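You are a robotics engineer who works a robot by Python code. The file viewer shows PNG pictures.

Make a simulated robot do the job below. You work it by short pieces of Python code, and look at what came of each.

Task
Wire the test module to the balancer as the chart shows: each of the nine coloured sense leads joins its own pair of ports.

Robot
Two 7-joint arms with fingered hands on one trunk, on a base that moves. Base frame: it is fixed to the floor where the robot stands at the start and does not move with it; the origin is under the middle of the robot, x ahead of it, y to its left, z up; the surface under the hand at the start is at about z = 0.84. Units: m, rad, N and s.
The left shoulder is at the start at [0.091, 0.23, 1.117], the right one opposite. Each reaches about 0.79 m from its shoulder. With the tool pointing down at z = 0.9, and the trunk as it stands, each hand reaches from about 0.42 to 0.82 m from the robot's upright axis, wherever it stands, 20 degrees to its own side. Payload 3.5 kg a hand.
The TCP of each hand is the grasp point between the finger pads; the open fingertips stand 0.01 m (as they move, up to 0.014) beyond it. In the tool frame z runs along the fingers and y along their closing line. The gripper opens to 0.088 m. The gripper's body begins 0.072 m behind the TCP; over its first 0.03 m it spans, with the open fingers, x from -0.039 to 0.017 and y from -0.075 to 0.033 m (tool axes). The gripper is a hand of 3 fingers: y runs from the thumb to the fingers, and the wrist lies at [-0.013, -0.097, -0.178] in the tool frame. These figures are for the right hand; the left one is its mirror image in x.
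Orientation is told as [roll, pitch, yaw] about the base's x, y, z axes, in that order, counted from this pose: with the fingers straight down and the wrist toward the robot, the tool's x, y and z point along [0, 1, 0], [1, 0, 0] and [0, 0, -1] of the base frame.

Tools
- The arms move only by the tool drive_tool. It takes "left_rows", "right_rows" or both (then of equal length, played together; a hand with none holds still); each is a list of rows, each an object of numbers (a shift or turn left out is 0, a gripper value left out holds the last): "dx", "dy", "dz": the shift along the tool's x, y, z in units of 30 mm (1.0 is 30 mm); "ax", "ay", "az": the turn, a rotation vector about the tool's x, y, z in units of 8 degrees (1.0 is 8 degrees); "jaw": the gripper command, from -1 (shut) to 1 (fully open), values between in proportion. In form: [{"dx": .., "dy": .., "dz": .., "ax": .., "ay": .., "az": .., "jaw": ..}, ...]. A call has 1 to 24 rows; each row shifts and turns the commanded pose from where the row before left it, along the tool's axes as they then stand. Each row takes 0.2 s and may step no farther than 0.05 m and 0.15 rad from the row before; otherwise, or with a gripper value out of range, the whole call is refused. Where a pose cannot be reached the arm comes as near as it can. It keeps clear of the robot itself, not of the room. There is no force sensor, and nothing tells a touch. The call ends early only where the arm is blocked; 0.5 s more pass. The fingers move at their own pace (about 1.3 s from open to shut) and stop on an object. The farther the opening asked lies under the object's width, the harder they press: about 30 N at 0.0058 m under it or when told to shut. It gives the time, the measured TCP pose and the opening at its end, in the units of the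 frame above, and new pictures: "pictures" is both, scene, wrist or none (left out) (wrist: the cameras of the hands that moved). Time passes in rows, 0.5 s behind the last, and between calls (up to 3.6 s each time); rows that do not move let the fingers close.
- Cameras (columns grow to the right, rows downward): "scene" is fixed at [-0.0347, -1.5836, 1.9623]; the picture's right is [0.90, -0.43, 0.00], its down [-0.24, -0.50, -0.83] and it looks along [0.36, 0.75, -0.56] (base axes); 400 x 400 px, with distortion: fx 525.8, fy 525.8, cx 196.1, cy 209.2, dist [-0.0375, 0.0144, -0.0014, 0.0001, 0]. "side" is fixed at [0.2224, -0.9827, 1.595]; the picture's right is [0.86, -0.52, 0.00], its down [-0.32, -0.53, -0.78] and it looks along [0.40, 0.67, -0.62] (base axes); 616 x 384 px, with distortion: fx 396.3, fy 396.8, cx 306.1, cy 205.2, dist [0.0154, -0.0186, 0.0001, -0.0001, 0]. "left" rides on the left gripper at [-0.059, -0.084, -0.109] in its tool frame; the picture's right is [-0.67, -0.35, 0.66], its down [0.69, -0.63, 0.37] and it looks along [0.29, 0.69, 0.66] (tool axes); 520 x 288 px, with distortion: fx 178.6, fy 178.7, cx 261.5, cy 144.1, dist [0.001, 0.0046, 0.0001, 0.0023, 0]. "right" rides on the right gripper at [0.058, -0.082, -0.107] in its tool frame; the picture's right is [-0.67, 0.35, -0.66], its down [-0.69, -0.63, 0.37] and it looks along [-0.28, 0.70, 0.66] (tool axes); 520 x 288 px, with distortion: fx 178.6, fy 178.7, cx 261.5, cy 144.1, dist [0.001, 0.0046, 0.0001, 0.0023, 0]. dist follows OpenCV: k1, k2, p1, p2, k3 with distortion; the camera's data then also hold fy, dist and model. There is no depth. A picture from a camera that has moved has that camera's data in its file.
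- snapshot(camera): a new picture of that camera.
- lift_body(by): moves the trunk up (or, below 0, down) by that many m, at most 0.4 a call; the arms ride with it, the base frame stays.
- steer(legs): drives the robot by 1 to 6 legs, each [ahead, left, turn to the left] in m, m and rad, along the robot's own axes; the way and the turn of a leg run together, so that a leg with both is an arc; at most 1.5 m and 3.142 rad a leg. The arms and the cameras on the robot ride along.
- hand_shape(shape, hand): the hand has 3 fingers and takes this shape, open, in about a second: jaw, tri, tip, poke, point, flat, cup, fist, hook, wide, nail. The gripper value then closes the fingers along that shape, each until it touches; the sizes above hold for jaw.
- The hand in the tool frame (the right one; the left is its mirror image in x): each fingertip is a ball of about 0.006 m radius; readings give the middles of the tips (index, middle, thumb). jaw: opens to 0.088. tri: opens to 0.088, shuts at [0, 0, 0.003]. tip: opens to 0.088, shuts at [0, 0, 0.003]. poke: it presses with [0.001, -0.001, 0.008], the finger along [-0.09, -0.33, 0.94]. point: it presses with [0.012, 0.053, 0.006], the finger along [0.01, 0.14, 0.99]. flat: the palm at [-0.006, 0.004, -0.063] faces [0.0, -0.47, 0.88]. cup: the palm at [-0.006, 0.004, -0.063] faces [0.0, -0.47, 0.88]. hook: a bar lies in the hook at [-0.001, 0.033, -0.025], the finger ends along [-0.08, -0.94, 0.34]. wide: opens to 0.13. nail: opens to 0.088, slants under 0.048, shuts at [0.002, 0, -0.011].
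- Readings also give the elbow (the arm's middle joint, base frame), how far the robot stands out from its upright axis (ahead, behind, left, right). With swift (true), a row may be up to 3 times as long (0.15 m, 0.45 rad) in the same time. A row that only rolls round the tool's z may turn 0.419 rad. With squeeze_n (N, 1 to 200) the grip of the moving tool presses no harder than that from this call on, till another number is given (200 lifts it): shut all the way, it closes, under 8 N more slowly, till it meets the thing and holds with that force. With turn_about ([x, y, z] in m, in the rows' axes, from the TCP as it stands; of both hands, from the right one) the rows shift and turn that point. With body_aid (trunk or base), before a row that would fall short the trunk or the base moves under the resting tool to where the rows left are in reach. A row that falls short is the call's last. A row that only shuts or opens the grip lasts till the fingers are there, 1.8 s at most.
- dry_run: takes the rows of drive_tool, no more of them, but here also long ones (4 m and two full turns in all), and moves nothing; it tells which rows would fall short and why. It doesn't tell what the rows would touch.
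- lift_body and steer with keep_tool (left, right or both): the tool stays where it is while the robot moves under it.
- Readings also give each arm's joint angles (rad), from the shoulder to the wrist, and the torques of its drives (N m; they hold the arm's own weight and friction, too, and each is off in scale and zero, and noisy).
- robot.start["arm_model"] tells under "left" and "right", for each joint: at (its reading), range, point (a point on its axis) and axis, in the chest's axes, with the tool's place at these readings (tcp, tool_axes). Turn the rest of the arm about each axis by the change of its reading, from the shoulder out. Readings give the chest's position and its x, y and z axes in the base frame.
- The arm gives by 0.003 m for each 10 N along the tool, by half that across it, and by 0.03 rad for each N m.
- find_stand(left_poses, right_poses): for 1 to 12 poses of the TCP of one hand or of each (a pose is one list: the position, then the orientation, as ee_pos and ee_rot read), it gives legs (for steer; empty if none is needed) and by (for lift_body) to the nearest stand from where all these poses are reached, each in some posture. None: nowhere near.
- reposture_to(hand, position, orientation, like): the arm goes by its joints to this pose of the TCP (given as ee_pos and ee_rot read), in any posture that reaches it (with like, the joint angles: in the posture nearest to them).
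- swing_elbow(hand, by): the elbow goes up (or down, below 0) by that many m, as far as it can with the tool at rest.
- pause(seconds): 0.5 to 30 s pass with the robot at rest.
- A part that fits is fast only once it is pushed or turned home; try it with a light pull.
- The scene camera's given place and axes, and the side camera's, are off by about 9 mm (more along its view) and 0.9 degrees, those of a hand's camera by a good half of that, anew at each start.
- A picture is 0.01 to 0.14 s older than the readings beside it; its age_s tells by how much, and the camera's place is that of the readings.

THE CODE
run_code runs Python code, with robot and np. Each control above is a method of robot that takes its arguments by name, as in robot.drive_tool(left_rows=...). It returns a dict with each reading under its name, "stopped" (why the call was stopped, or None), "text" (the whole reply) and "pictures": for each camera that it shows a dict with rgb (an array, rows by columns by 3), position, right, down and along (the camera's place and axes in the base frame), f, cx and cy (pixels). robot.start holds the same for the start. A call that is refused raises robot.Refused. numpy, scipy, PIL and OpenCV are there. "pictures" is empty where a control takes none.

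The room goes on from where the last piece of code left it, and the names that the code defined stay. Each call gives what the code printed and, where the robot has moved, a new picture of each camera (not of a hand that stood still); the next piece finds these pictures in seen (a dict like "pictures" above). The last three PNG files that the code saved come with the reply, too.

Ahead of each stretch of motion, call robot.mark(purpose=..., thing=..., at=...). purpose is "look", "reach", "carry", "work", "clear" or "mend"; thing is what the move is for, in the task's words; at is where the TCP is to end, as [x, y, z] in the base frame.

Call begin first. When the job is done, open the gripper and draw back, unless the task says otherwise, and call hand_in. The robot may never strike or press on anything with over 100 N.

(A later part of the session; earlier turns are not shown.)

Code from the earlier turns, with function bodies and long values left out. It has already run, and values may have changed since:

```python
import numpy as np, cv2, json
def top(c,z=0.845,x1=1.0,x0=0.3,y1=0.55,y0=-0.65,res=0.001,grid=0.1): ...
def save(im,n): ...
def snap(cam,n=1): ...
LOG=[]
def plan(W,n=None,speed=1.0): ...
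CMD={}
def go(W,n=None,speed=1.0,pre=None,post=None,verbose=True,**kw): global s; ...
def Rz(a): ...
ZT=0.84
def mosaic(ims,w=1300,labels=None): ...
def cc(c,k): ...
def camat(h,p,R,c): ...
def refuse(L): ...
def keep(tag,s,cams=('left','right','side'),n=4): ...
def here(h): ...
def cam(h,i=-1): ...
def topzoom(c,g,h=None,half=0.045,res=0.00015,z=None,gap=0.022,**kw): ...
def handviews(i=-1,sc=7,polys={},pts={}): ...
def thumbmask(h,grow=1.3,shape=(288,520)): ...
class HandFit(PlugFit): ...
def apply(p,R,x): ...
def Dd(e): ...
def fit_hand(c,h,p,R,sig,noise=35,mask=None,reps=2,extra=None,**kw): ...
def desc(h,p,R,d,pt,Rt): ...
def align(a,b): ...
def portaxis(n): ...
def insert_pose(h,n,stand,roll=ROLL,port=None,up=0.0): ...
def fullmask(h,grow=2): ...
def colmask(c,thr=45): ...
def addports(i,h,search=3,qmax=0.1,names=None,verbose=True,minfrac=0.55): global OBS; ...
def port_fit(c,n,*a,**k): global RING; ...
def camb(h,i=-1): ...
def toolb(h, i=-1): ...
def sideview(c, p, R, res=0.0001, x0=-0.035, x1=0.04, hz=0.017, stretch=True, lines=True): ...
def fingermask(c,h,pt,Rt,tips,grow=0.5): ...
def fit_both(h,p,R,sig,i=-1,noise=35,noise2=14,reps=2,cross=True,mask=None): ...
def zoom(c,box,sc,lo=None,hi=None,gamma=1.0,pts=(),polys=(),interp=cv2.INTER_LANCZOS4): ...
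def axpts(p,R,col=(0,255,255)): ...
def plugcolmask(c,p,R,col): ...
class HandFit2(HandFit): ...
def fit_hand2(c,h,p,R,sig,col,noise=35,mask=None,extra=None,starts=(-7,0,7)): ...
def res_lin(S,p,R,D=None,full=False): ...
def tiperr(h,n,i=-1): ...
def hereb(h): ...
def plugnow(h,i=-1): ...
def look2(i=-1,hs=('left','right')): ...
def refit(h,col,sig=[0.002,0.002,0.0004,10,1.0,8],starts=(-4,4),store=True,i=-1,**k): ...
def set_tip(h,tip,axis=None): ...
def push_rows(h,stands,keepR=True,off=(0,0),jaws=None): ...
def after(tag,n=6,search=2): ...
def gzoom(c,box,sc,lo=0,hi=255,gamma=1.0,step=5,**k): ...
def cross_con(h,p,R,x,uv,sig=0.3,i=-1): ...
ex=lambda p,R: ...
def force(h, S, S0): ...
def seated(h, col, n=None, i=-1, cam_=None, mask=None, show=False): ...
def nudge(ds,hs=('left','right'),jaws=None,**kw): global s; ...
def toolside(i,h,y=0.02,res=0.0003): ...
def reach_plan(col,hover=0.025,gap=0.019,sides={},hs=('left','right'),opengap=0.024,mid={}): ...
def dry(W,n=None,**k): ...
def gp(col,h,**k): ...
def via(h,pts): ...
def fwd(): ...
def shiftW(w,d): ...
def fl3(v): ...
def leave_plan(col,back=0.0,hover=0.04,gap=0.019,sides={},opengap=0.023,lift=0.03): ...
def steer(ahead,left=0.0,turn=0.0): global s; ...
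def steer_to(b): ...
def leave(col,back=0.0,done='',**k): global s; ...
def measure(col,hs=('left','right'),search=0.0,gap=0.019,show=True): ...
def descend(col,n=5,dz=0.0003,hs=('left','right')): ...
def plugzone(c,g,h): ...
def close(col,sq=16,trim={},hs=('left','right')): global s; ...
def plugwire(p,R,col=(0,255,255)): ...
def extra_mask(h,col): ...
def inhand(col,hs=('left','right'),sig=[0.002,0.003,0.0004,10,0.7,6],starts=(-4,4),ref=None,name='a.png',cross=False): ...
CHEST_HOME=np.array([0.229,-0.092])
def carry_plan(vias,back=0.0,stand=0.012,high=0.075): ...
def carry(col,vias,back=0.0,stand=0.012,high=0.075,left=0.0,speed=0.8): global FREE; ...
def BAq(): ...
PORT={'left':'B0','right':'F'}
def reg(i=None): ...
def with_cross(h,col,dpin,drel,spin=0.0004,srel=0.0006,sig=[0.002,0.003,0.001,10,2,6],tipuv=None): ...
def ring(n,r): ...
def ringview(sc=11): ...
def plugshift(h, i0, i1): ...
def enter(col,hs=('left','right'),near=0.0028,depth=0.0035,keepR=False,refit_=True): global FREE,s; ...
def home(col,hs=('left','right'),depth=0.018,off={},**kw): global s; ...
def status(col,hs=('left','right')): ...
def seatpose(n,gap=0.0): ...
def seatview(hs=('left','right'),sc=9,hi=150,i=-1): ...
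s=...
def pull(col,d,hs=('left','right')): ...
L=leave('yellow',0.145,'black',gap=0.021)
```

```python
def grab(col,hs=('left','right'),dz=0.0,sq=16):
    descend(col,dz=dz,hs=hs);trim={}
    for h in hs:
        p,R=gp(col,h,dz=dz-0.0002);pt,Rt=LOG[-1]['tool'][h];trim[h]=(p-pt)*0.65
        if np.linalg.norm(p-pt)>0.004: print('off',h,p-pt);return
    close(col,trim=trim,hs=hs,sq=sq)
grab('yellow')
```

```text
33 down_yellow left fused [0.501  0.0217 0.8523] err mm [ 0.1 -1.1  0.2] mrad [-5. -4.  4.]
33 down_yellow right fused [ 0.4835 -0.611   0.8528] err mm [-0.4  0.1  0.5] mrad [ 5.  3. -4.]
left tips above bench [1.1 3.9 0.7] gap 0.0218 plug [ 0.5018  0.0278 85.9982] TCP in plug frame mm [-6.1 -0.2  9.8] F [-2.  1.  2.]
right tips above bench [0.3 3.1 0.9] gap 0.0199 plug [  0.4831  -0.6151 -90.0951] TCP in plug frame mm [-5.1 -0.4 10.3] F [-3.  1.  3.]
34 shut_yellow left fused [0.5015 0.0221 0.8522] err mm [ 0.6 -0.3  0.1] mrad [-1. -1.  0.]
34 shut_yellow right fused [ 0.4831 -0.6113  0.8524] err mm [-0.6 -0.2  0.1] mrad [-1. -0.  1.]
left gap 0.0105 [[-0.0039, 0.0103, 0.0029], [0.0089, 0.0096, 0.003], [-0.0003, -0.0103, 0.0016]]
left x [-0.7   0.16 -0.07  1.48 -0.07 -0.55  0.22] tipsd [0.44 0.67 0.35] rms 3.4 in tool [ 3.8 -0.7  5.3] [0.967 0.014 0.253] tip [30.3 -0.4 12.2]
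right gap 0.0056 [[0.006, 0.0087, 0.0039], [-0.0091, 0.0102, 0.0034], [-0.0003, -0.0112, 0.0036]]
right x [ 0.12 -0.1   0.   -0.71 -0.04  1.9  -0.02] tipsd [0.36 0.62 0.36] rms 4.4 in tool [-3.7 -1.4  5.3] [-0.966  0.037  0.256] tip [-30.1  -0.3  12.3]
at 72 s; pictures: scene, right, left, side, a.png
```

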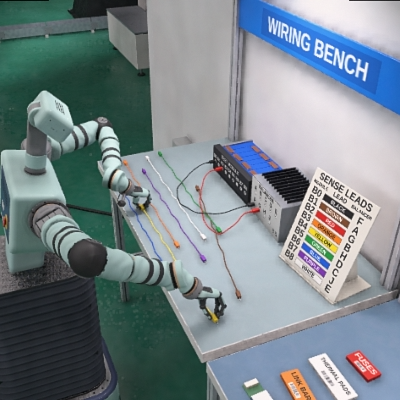

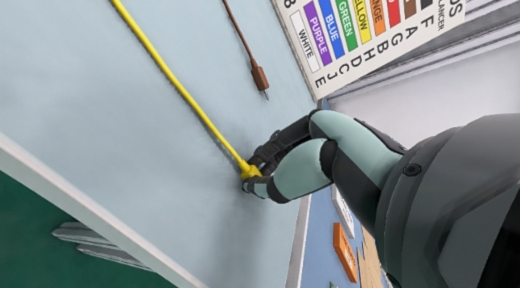

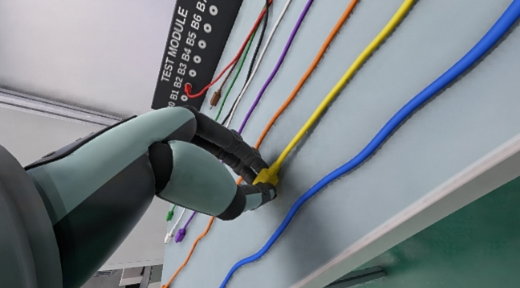

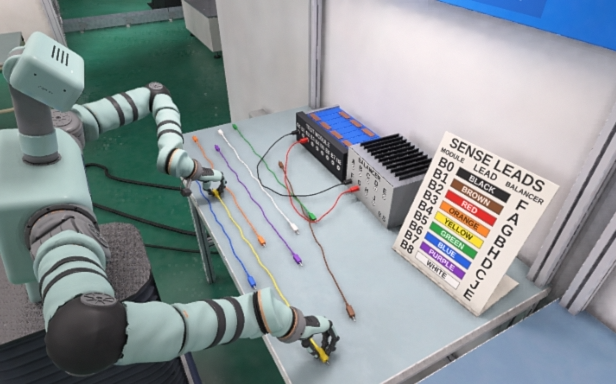

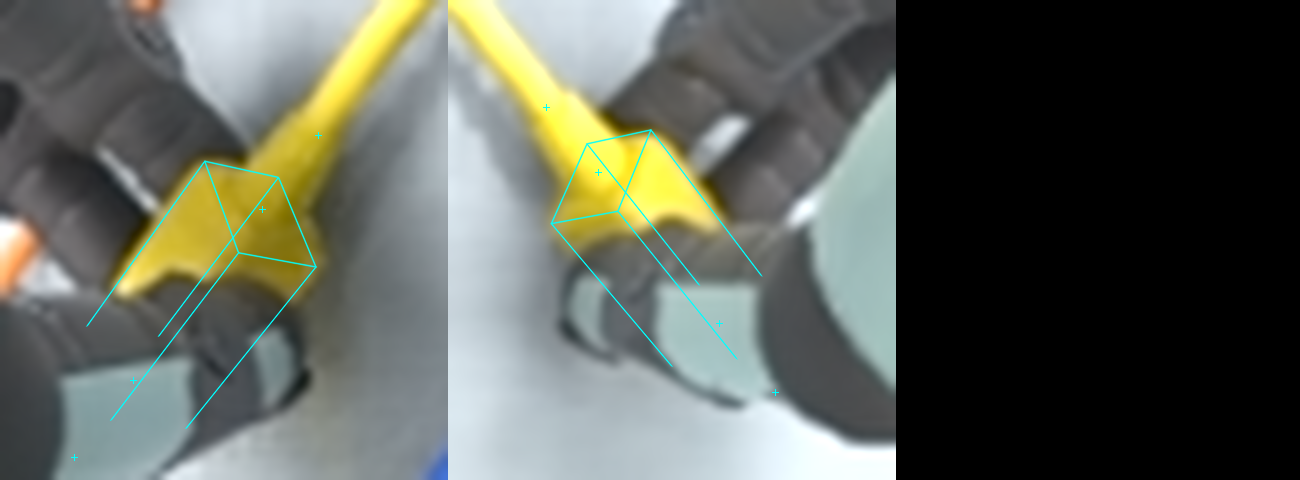

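```python
def to_home():
    c=np.array(s['chest position']);A=np.array(s['chest axes']);hd=np.arctan2(-A[1][0],A[1][1]);d=Rz(np.degrees(hd)).T@np.r_[CHEST_HOME-c[:2],0];return d[0],d[1],hd
def carry(col,vias,back=False,stand=0.012,high=0.075,bias=0.0,speed=0.8,drop=0.028,dryonly=False):
    global FREE
    a,l,hd=to_home() if back else (0,0,0);d=Rz(np.degrees(hd))@[a,l,0];W={}
    for h in('left','right'):
        n=PORT[h];p,R,j=here(h);pf,Rf=insert_pose(h,n,stand);ax=portaxis(n);w=[(p,R,-1)]
        if p[2]<ZT+0.02: w.append((p+[0.001,0,0.02],R,-1))
        w+=[(*v,-1) for v in via(h,vias[h])]
        if back: w.append((pf-ax*0.02+[0,bias,high]-d,Rf,-1))
        else: w+=[(pf-ax*0.012+[0,0,drop],Rf,-1),(pf,Rf,-1)]
        W[h]=w
    rows,_=plan(W,n=24);t=robot.dry_run(**rows)['text']
    if 'every row is in reach' not in t or dryonly: print(t);return False
    robot.mark(purpose='carry',thing='%s sense lead to %s and %s'%(col,PORT['left'],PORT['right']),at=fl3(insert_pose('left',PORT['left'],stand)[0]))
    go(W,speed=speed,verbose=False);print('stopped',s['stopped'])
    if back:
        steer(a,l);keep('fwd_'+col,s,('left','right'),n=1);W={}
        for h in('left','right'):
            pf,Rf=insert_pose(h,PORT[h],stand);p,R,_=here(h);W[h]=[(p,R,-1),(pf-portaxis(PORT[h])*0.008+[0,0,drop],Rf,-1),(pf,Rf,-1)]
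        go(W,speed=0.6,verbose=False)
    print('chest',s['chest position']);after('pre_'+col,n=10,search=3);FREE=s;return True
PORT={'left':'B4','right':'H'};print(to_home())
if carry('yellow',{'left':[(0.56,0.085,0.925,58)],'right':[(0.54,-0.45,0.945,-62)]},back=True,high=0.09,bias=0.06):
    inhand('yellow',cross=True)
    for h in PORT: tiperr(h,PORT[h])
```

```text
(np.float64(0.1439699503550215), np.float64(-0.00030560558346500605), np.float64(-0.04651762426200488))
stopped None
base [ 0.1924 -0.0878 -0.049 ] stopped None
35 fwd_yellow left fused [0.8229 0.0943 0.9837] err mm [ 1.2 -3.1  1.4] mrad [ 6.  4. -1.]
35 fwd_yellow right fused [ 0.8016 -0.1976  0.9746] err mm [-2.3 -0.3 -1.9] mrad [-5. -6.  5.]
chest [0.2297, -0.0911, 1.0926]
36 pre_yellow left fused [0.8415 0.0354 0.8926] err mm [-0.9  0.8  0.3] mrad [ 4. -2. -4.]
36 pre_yellow right fused [ 0.8244 -0.2607  0.886 ] err mm [-0.7  0.4 -0.4] mrad [-6. -4.  2.]
ports seen [('l', 'B3'), ('r', 'B5'), ('r', 'B6'), ('r', 'B7'), ('r', 'B8'), ('r', 'C'), ('r', 'D'), ('r', 'J')]
left B4 tip along/left/up mm [-12.73   1.37   0.18] axis yaw/pitch deg [-0.2  0.1]
right H tip along/left/up mm [-11.95   0.03   0.08] axis yaw/pitch deg [0.1 0.3]
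left gap 0.01 [[-0.0036, 0.0092, 0.0022], [0.0105, 0.0102, 0.0032], [0.0014, -0.0106, 0.0019]]
left x [  0.14   0.8    0.14 -12.8   -0.07  -0.37   0.04] tipsd [0.49 0.86 0.49] rms 3.9 in tool [ 4.  -1.5  5.1] [0.968 0.021 0.252] tip [30.5 -1.  12. ]
right gap 0.0059 [[0.0057, 0.0085, 0.0021], [-0.01, 0.0089, 0.0034], [-0.0001, -0.0107, 0.0035]]
right x [ 0.55 -0.54  0.03  5.84  0.01  0.6  -0.03] tipsd [0.52 0.95 0.5 ] rms 3.9 in tool [-4.2 -1.9  5.4] [-0.965  0.048  0.257] tip [-30.7  -0.6  12.4]
left B4 tip along/left/up mm [-12.59   1.99   0.4 ] axis yaw/pitch deg [-0.6  0.2]
right H tip along/left/up mm [-11.41  -0.23   0.13] axis yaw/pitch deg [0.7 0.3]
at 81 s; pictures: scene, right, left, side, a.png
```

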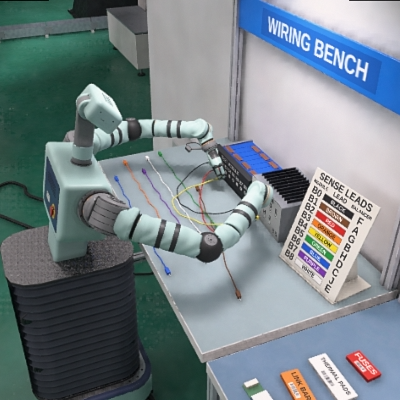

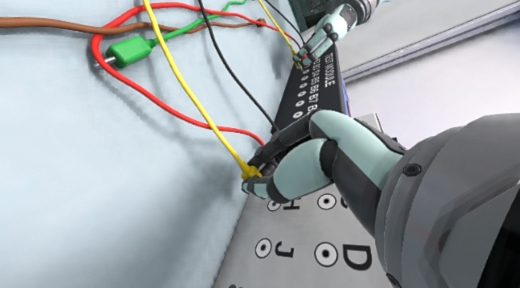

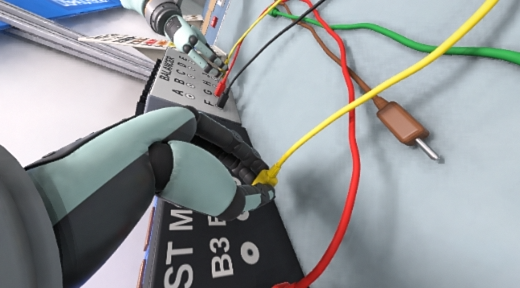

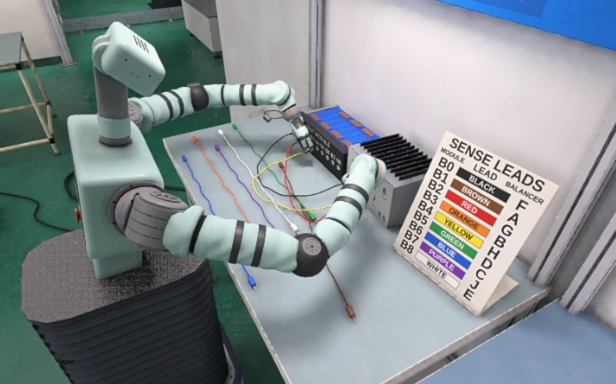

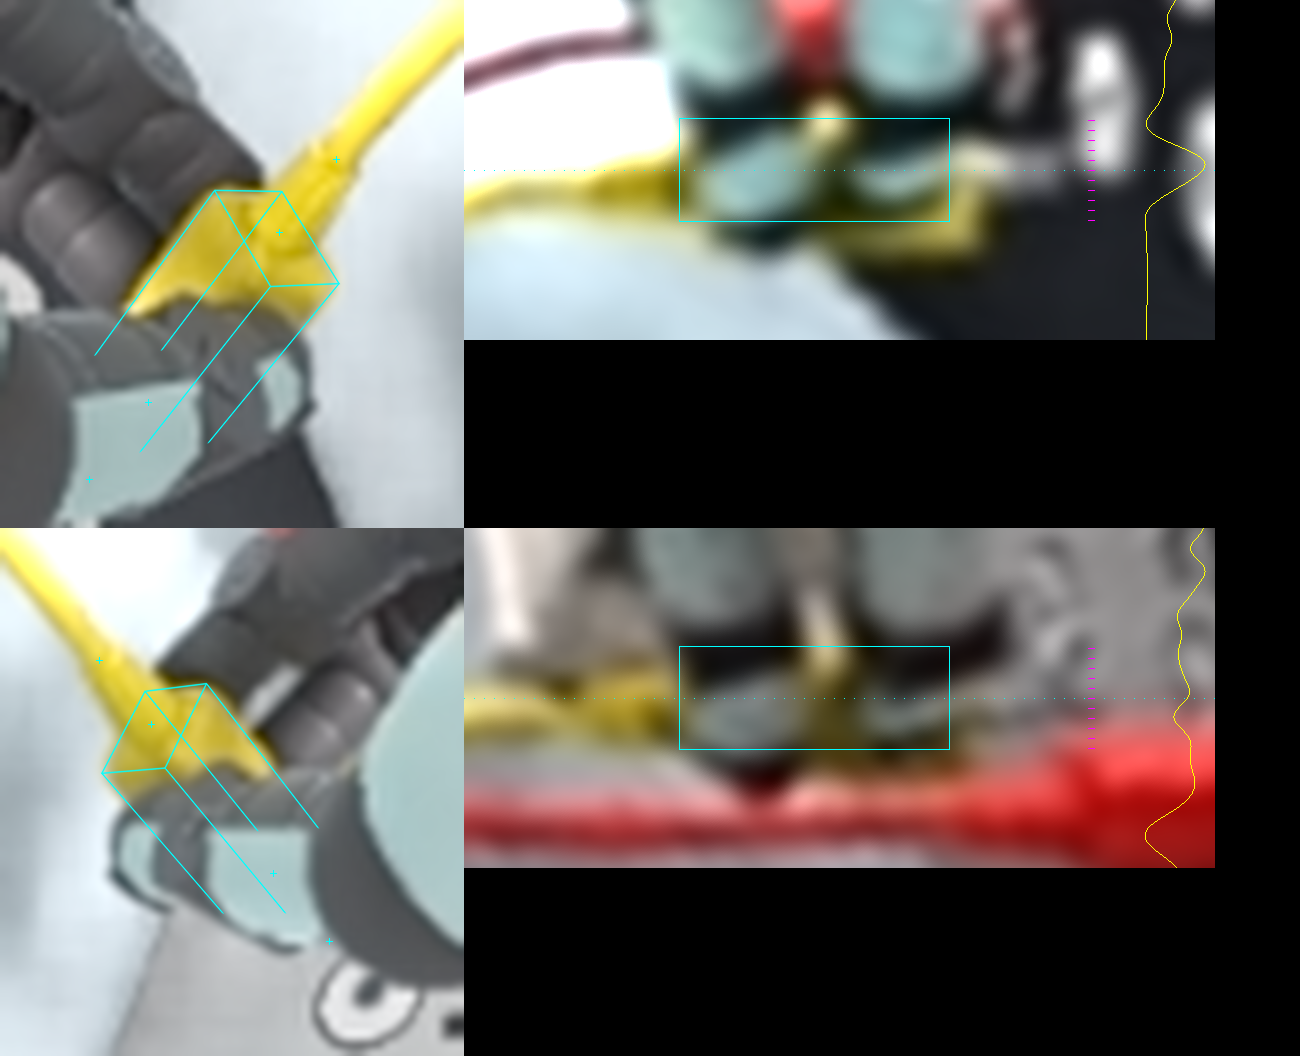

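```python
with_cross('left','yellow',0.2,-1.3);with_cross('right','yellow',-0.5,-0.5)
enter('yellow')
```

```text
left x [ 0.49 -0.29 -0.37 -3.08 -1.58  0.95  0.06] tipsd [0.43 0.7  0.42] rms 3.9 in tool [ 4.4 -1.2  5.5] [0.974 0.    0.227] tip [31.1 -1.2 11.8]
left B4 tip along/left/up mm [-12.11   2.24   0.73] axis yaw/pitch deg [0.7 1.6]
right x [ 0.38  0.35 -0.39  3.24  0.04  0.14 -0.01] tipsd [0.48 0.77 0.41] rms 3.9 in tool [-4.5 -1.5  5.9] [-0.965  0.05   0.257] tip [-30.9  -0.1  12.9]
right H tip along/left/up mm [-11.03   0.22  -0.24] axis yaw/pitch deg [0.8 0.3]
left B4 tip along/left/up mm [-12.11   2.24   0.73] axis yaw/pitch deg [0.7 1.6]
right H tip along/left/up mm [-11.03   0.22  -0.24] axis yaw/pitch deg [0.8 0.3]
37 near_yellow left fused [0.8523 0.0328 0.8917] err mm [ 1.3 -1.  -0.9] mrad [-5.  4.  2.]
37 near_yellow right fused [ 0.8333 -0.262   0.8853] err mm [-0.1 -0.2 -1.4] mrad [4. 6. 1.]
ports seen [('l', 'B3'), ('r', 'B5'), ('r', 'B6'), ('r', 'B7'), ('r', 'B8'), ('r', 'D'), ('r', 'J')]
left B4 tip along/left/up mm [-1.37 -0.7  -0.91] axis yaw/pitch deg [ 0.1 -0.2]
right H tip along/left/up mm [-2.15 -0.13 -0.86] axis yaw/pitch deg [ 0.  -0.4]
left x [ 0.11  0.04  0.03  0.51 -0.01  0.12  0.06] tipsd [0.32 0.57 0.24] rms 4.0 in tool [ 4.5 -1.2  5.5] [ 0.974 -0.002  0.228] tip [31.2 -1.3 11.8]
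right x [ 0.08  0.06 -0.   -0.38  0.    0.01  0.  ] tipsd [0.38 0.59 0.24] rms 4.0 in tool [-4.6 -1.4  5.9] [-0.965  0.05   0.257] tip [-31.   -0.1  12.9]
left B4 tip along/left/up mm [-1.31 -0.65 -0.9 ] axis yaw/pitch deg [ 0.2 -0.2]
right H tip along/left/up mm [-2.11 -0.09 -0.85] axis yaw/pitch deg [ 0.  -0.4]
38 in_yellow left fused [0.8567 0.0323 0.8939] err mm [-0.6 -1.   1.2] mrad [-0. -1.  1.]
38 in_yellow right fused [ 0.8385 -0.2617  0.8875] err mm [-1.1  0.8  0.6] mrad [1. 0. 2.]
ports seen [('l', 'B3'), ('r', 'B5'), ('r', 'B6'), ('r', 'B7'), ('r', 'B8'), ('r', 'D'), ('r', 'J')]
left B4 tip along/left/up mm [ 2.97 -0.38  0.72] axis yaw/pitch deg [ 0.2 -0.2]
right H tip along/left/up mm [2.81 0.39 0.6 ] axis yaw/pitch deg [ 0.1 -0.4]
left force [ 2.2  0.2 -0.7] [[-0.0036, 0.0092, 0.0022], [0.0105, 0.0102, 0.0032], [-0.0005, -0.0112, 0.002]]
right force [ 2.2 -0.4 -0.3] [[0.0049, 0.0083, 0.0042], [-0.01, 0.0089, 0.0034], [-0.0001, -0.0107, 0.0035]]
at 83 s; pictures: scene, right, left, side, a.png
```

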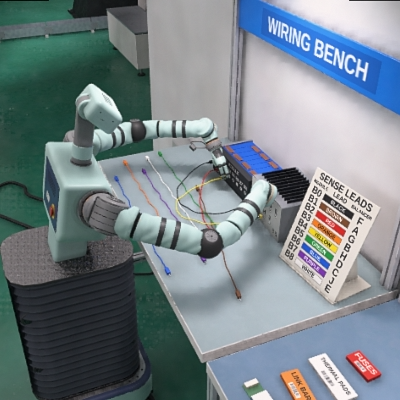

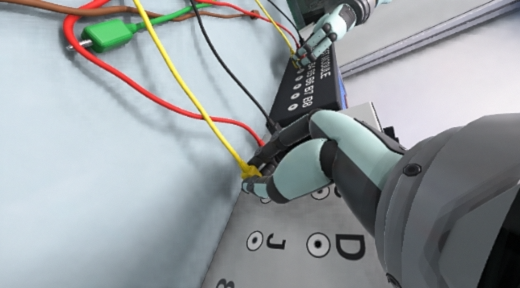

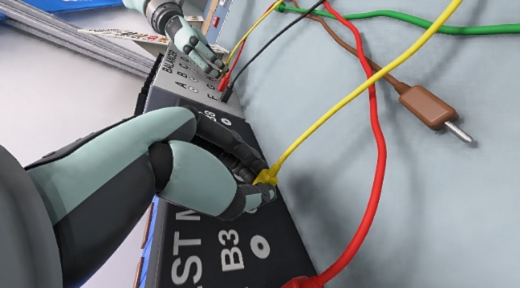

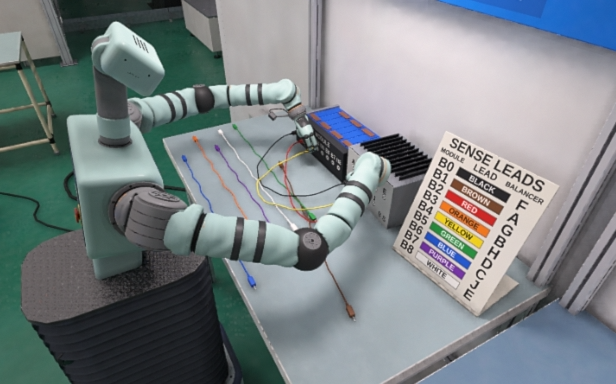

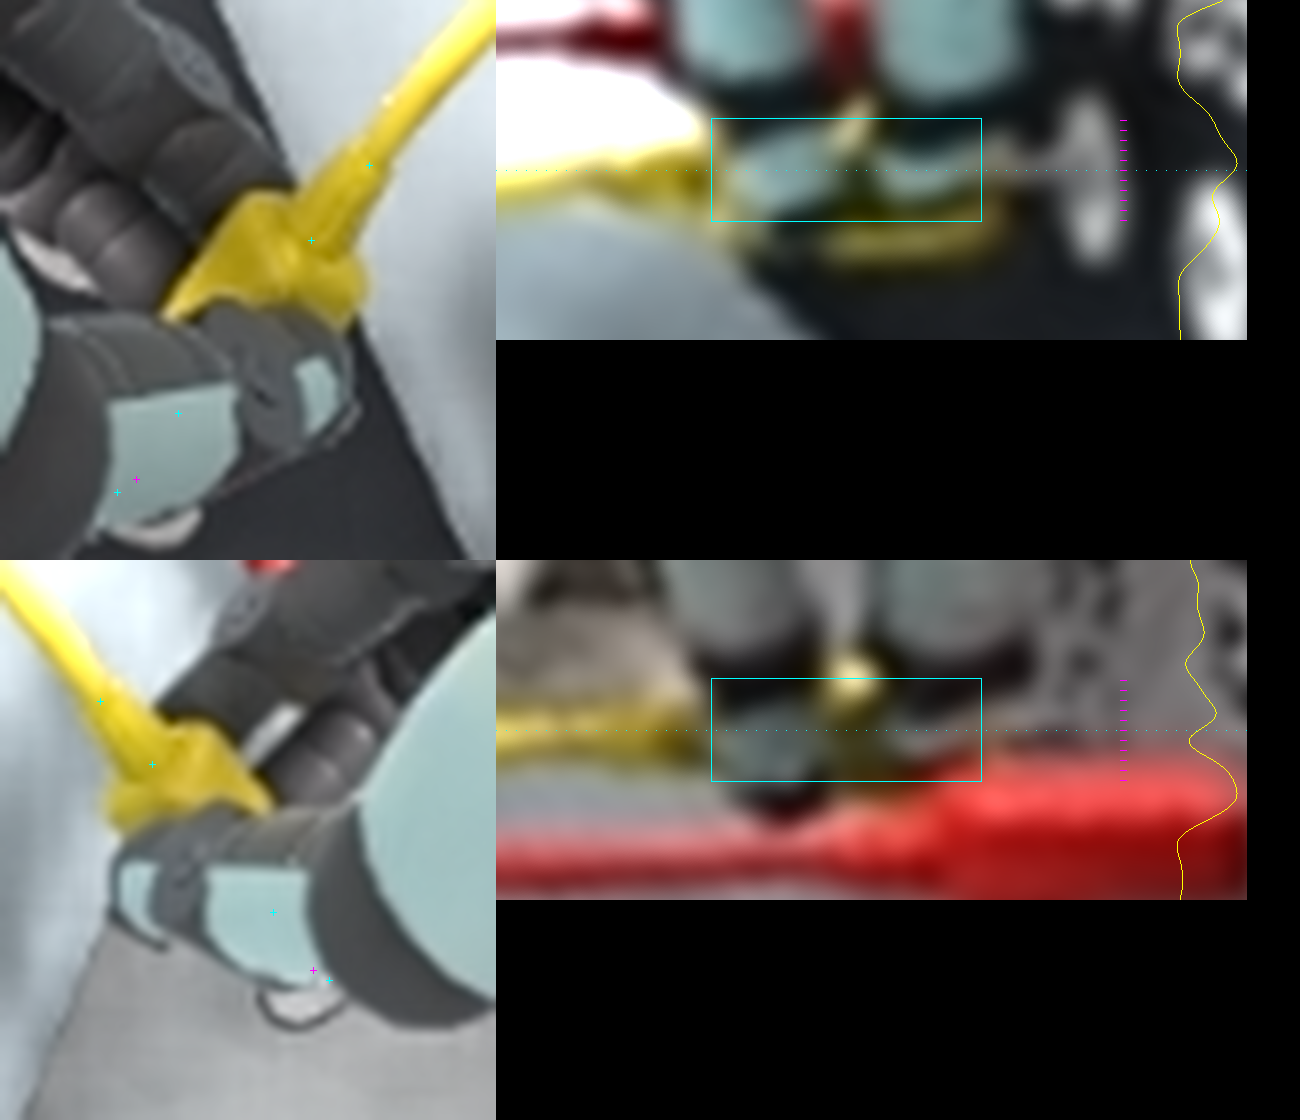

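```python
def home(col,hs=('left','right'),depth=0.018,off={}):
    global s
    rows={}
    for h in hs:
        o=off.get(h,(0,-0.0005));rows[h+'_rows']=push_rows(h,[-0.0045,-0.007,-0.010,-0.0135,-0.0163,-depth],off=o)
    s=robot.drive_tool(**rows,squeeze_n=200);after('home_'+col);r=status(col,hs);save(seatview(hs,hi=220),'a.png');return r
r=home('yellow')
```

```text
39 home_yellow left fused [0.8696 0.0318 0.8935] err mm [-2.2 -0.8  1.3] mrad [-1.  1. -1.]
39 home_yellow right fused [ 0.8506 -0.2632  0.8874] err mm [-3.5  0.8  0.9] mrad [-2.  1.  2.]
ports seen [('l', 'B3'), ('l', 'B8'), ('r', 'B6'), ('r', 'B7'), ('r', 'B8'), ('r', 'D'), ('r', 'J')]
left B4 tip along/left/up mm [15.65 -0.5   0.39] axis yaw/pitch deg [ 0.1 -0.3]
right H tip along/left/up mm [14.39  0.37  0.57] axis yaw/pitch deg [ 0.2 -0.4]
left force [ 8.4 -0.2 -2.5] [[-0.0061, 0.0081, 0.0027], [0.0088, 0.0092, 0.0029], [0.0001, -0.0099, 0.0024]]
B4 gap mm 0.22 [-0.1  0.1 -0.7  0.5  0.4] roll -11 rms 4.0
right force [12.2 -1.6 -1.3] [[0.0047, 0.0075, 0.0033], [-0.009, 0.0089, 0.003], [0.0017, -0.0115, 0.0029]]
H gap mm 0.40 [ 0.4  0.3 -7.8  1.1 -1.5] roll 0 rms 4.8
at 84 s; pictures: scene, right, left, side, a.png
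```

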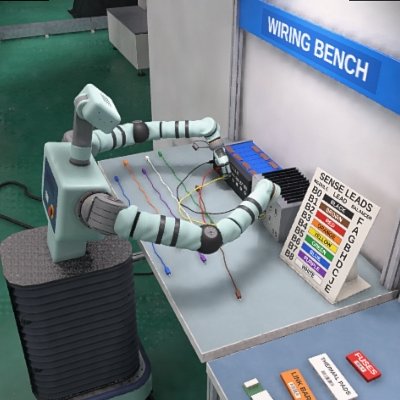

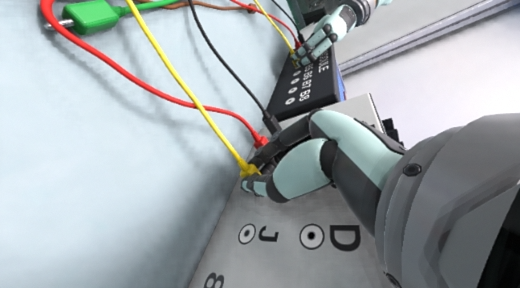

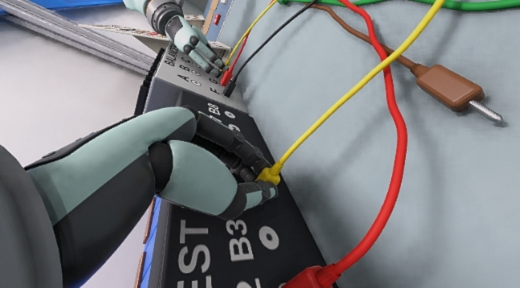

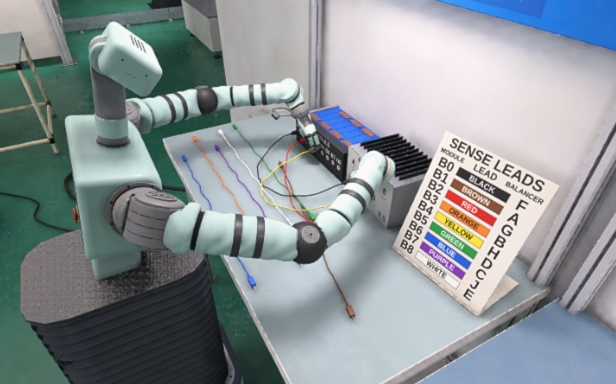

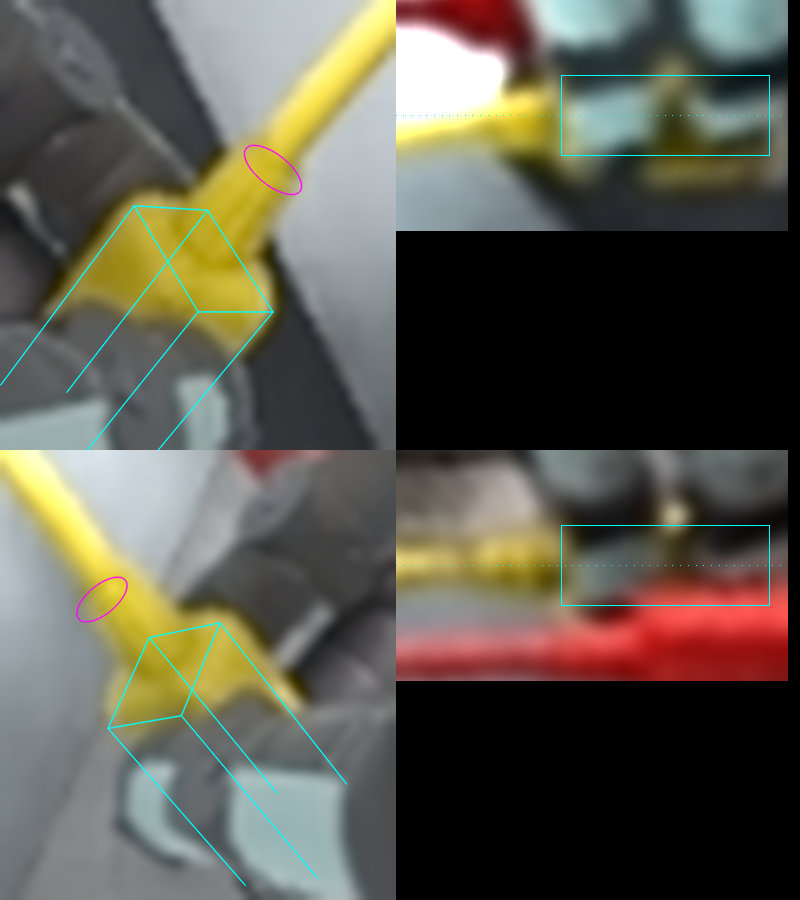

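```python
def pull(col,d,hs=('left','right')):
    nudge({h:[-d[h]*0.55,-d[h]*0.45] for h in hs},hs=hs);after('pull_'+col);r=status(col,hs)
    for h in hs: print(h,'lag mm %.1f'%((toolb(h)[0]-CMD[h][0])@portaxis(PORT[h])*1000))
    save(seatview(hs,hi=220),'a.png');return r
r=pull('yellow',{'left':0.0065,'right':0.008})
save(top(cc(LOG[-1]['pics']['side'],'side'),z=ZT+0.003,x1=0.9,x0=0.45,y1=0.45,y0=-0.4,res=0.0008,grid=0.1),'b.png')
```

```text
40 pull_yellow left fused [0.8676 0.033  0.8927] err mm [2.3 0.1 0.5] mrad [ 1. -0. -0.]
40 pull_yellow right fused [ 0.8472 -0.2636  0.8861] err mm [ 1.2 -0.4 -0.4] mrad [-1. -1. -0.]
ports seen [('l', 'B3'), ('l', 'B8'), ('r', 'B5'), ('r', 'B6'), ('r', 'B7'), ('r', 'B8'), ('r', 'D'), ('r', 'J')]
left B4 tip along/left/up mm [14.27  0.08 -0.01] axis yaw/pitch deg [ 0.2 -0.2]
right H tip along/left/up mm [12.37 -0.11 -0.27] axis yaw/pitch deg [ 0.1 -0.3]
left force [-0.2 -0.7 -3.1] [[-0.0061, 0.0081, 0.0027], [0.0088, 0.0092, 0.0029], [-0.0002, -0.0103, 0.0022]]
B4 gap mm 0.51 [ 0.2 -0.1 -2.6 -0.5 -0.9] roll -13 rms 4.3
right force [-0.4  0.5 -4.7] [[0.0047, 0.0075, 0.0033], [-0.009, 0.0089, 0.003], [-0.0014, -0.0115, 0.003]]
H gap mm 1.02 [ 0.1  0.1  9.2 -0.1  0.3] roll 9 rms 4.0
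left lag mm 2.8
right lag mm 2.4
at 85 s; pictures: scene, side, a.png, b.png
```

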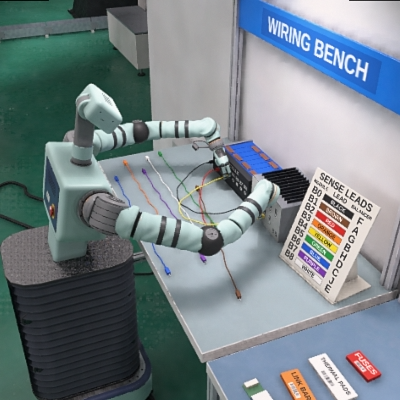

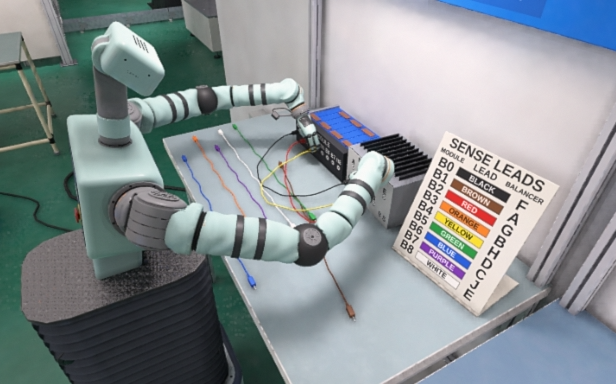

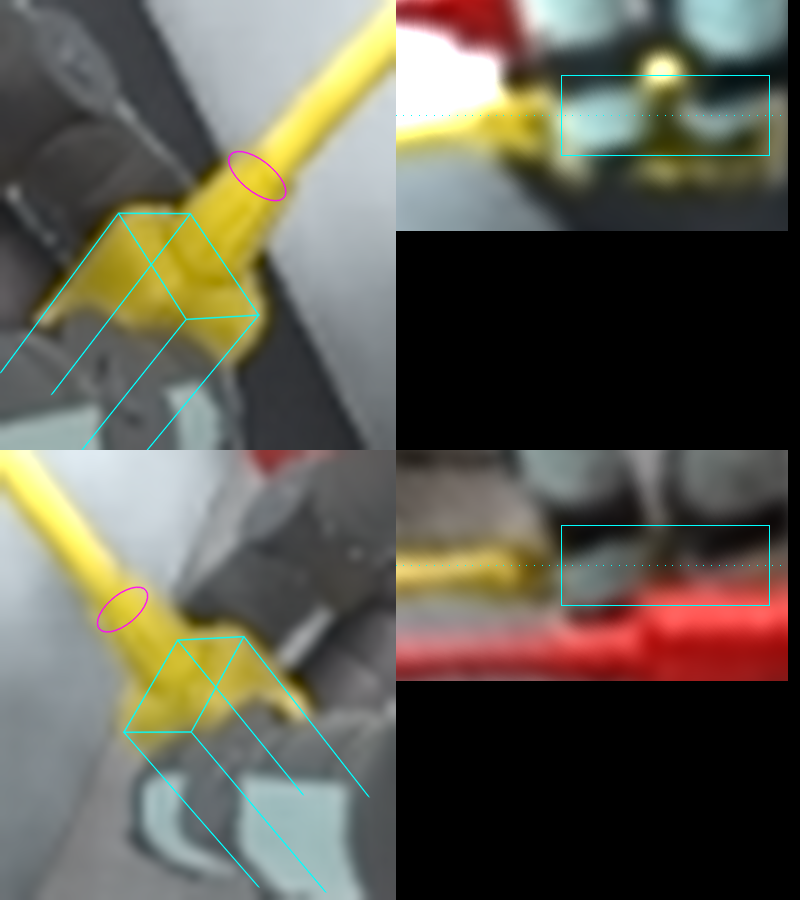

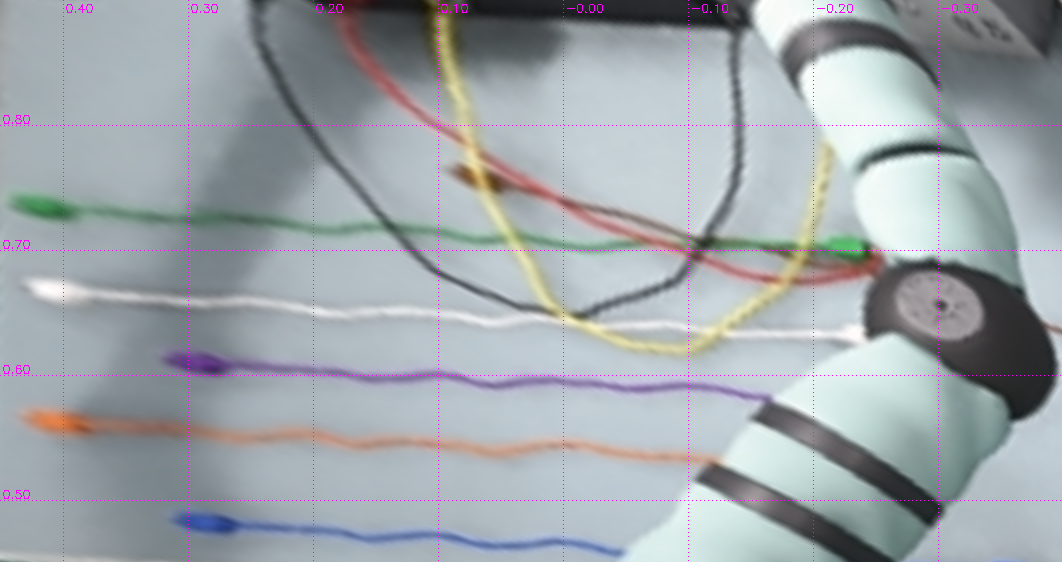

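```python
L=leave('purple',0.08,'yellow',gap=0.021)
if L: measure('purple',gap=0.021,search=0.003)
```

```text
stopped None
base [ 0.1095 -0.0858 -0.05  ] stopped None
41 hover_purple left fused [0.6048 0.283  0.8912] err mm [-0.8  4.5 -0.9] mrad [1. 0. 1.]
41 hover_purple right fused [ 0.5726 -0.3498  0.8905] err mm [-0.3  3.7 -1.7] mrad [-1.  2. -6.]
purpleL [ 0.6081  0.2869 86.2765] was [ 0.6084  0.286  87.    ] rms 4.4
purpleR [  0.5758  -0.3541 -91.721 ] was [  0.576   -0.3561 -91.7365] rms 4.4
at 92 s; pictures: scene, right, left, side, a.png
```

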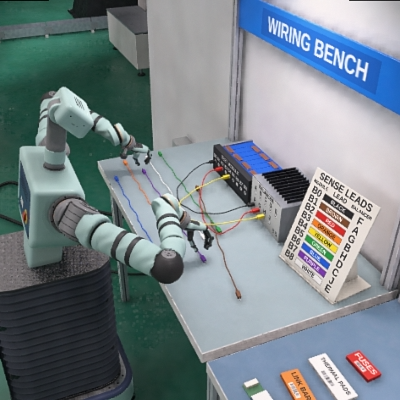

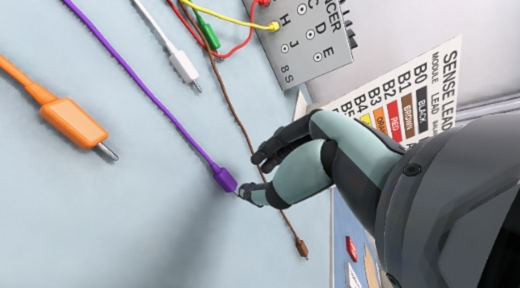

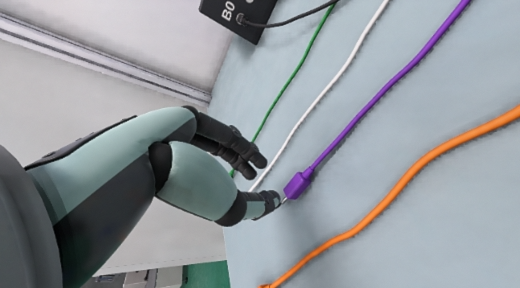

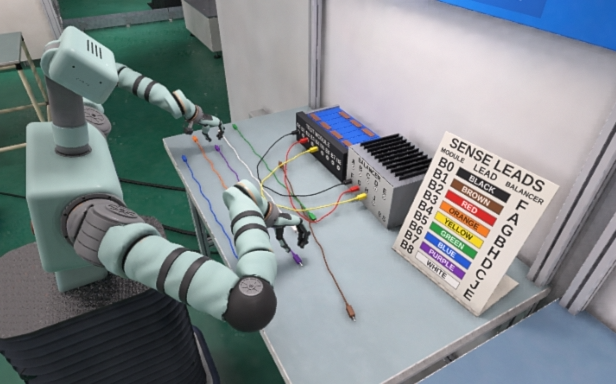

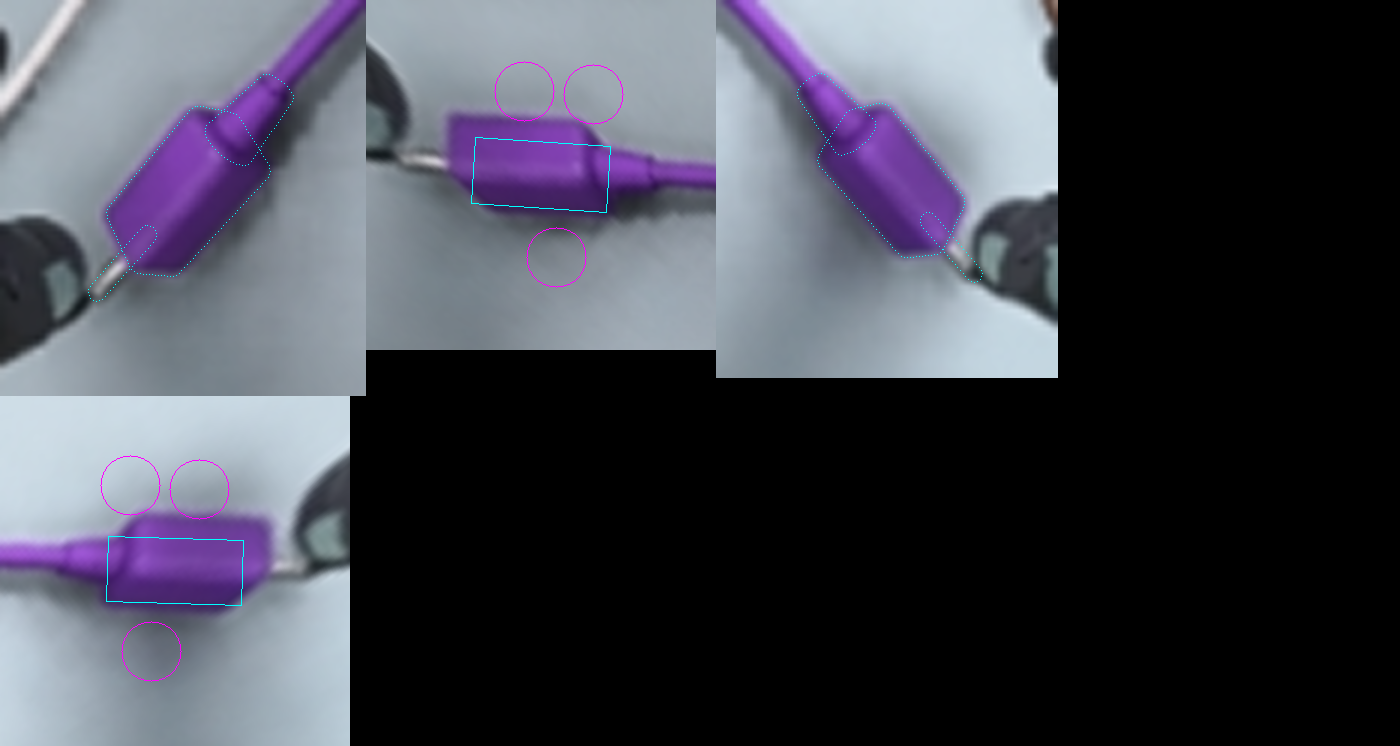

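```python
import inspect
cs=cc(snap('side',6),'side')
im=top(cs,x1=1.0,x0=0.35,y1=0.55,y0=-0.65,res=0.001)
save(im,'a.png')
save(mosaic([zoom(cam('left'),(0,0,520,288),2.5,0,200,0.8),zoom(cam('right'),(0,0,520,288),2.5,0,200,0.8)],w=1300)[:1400],'b.png')
save(zoom(cs,(100,60,520,330),3,0,255,0.9),'c.png')
```

```text
at 92 s; pictures: a.png, b.png, c.png
```

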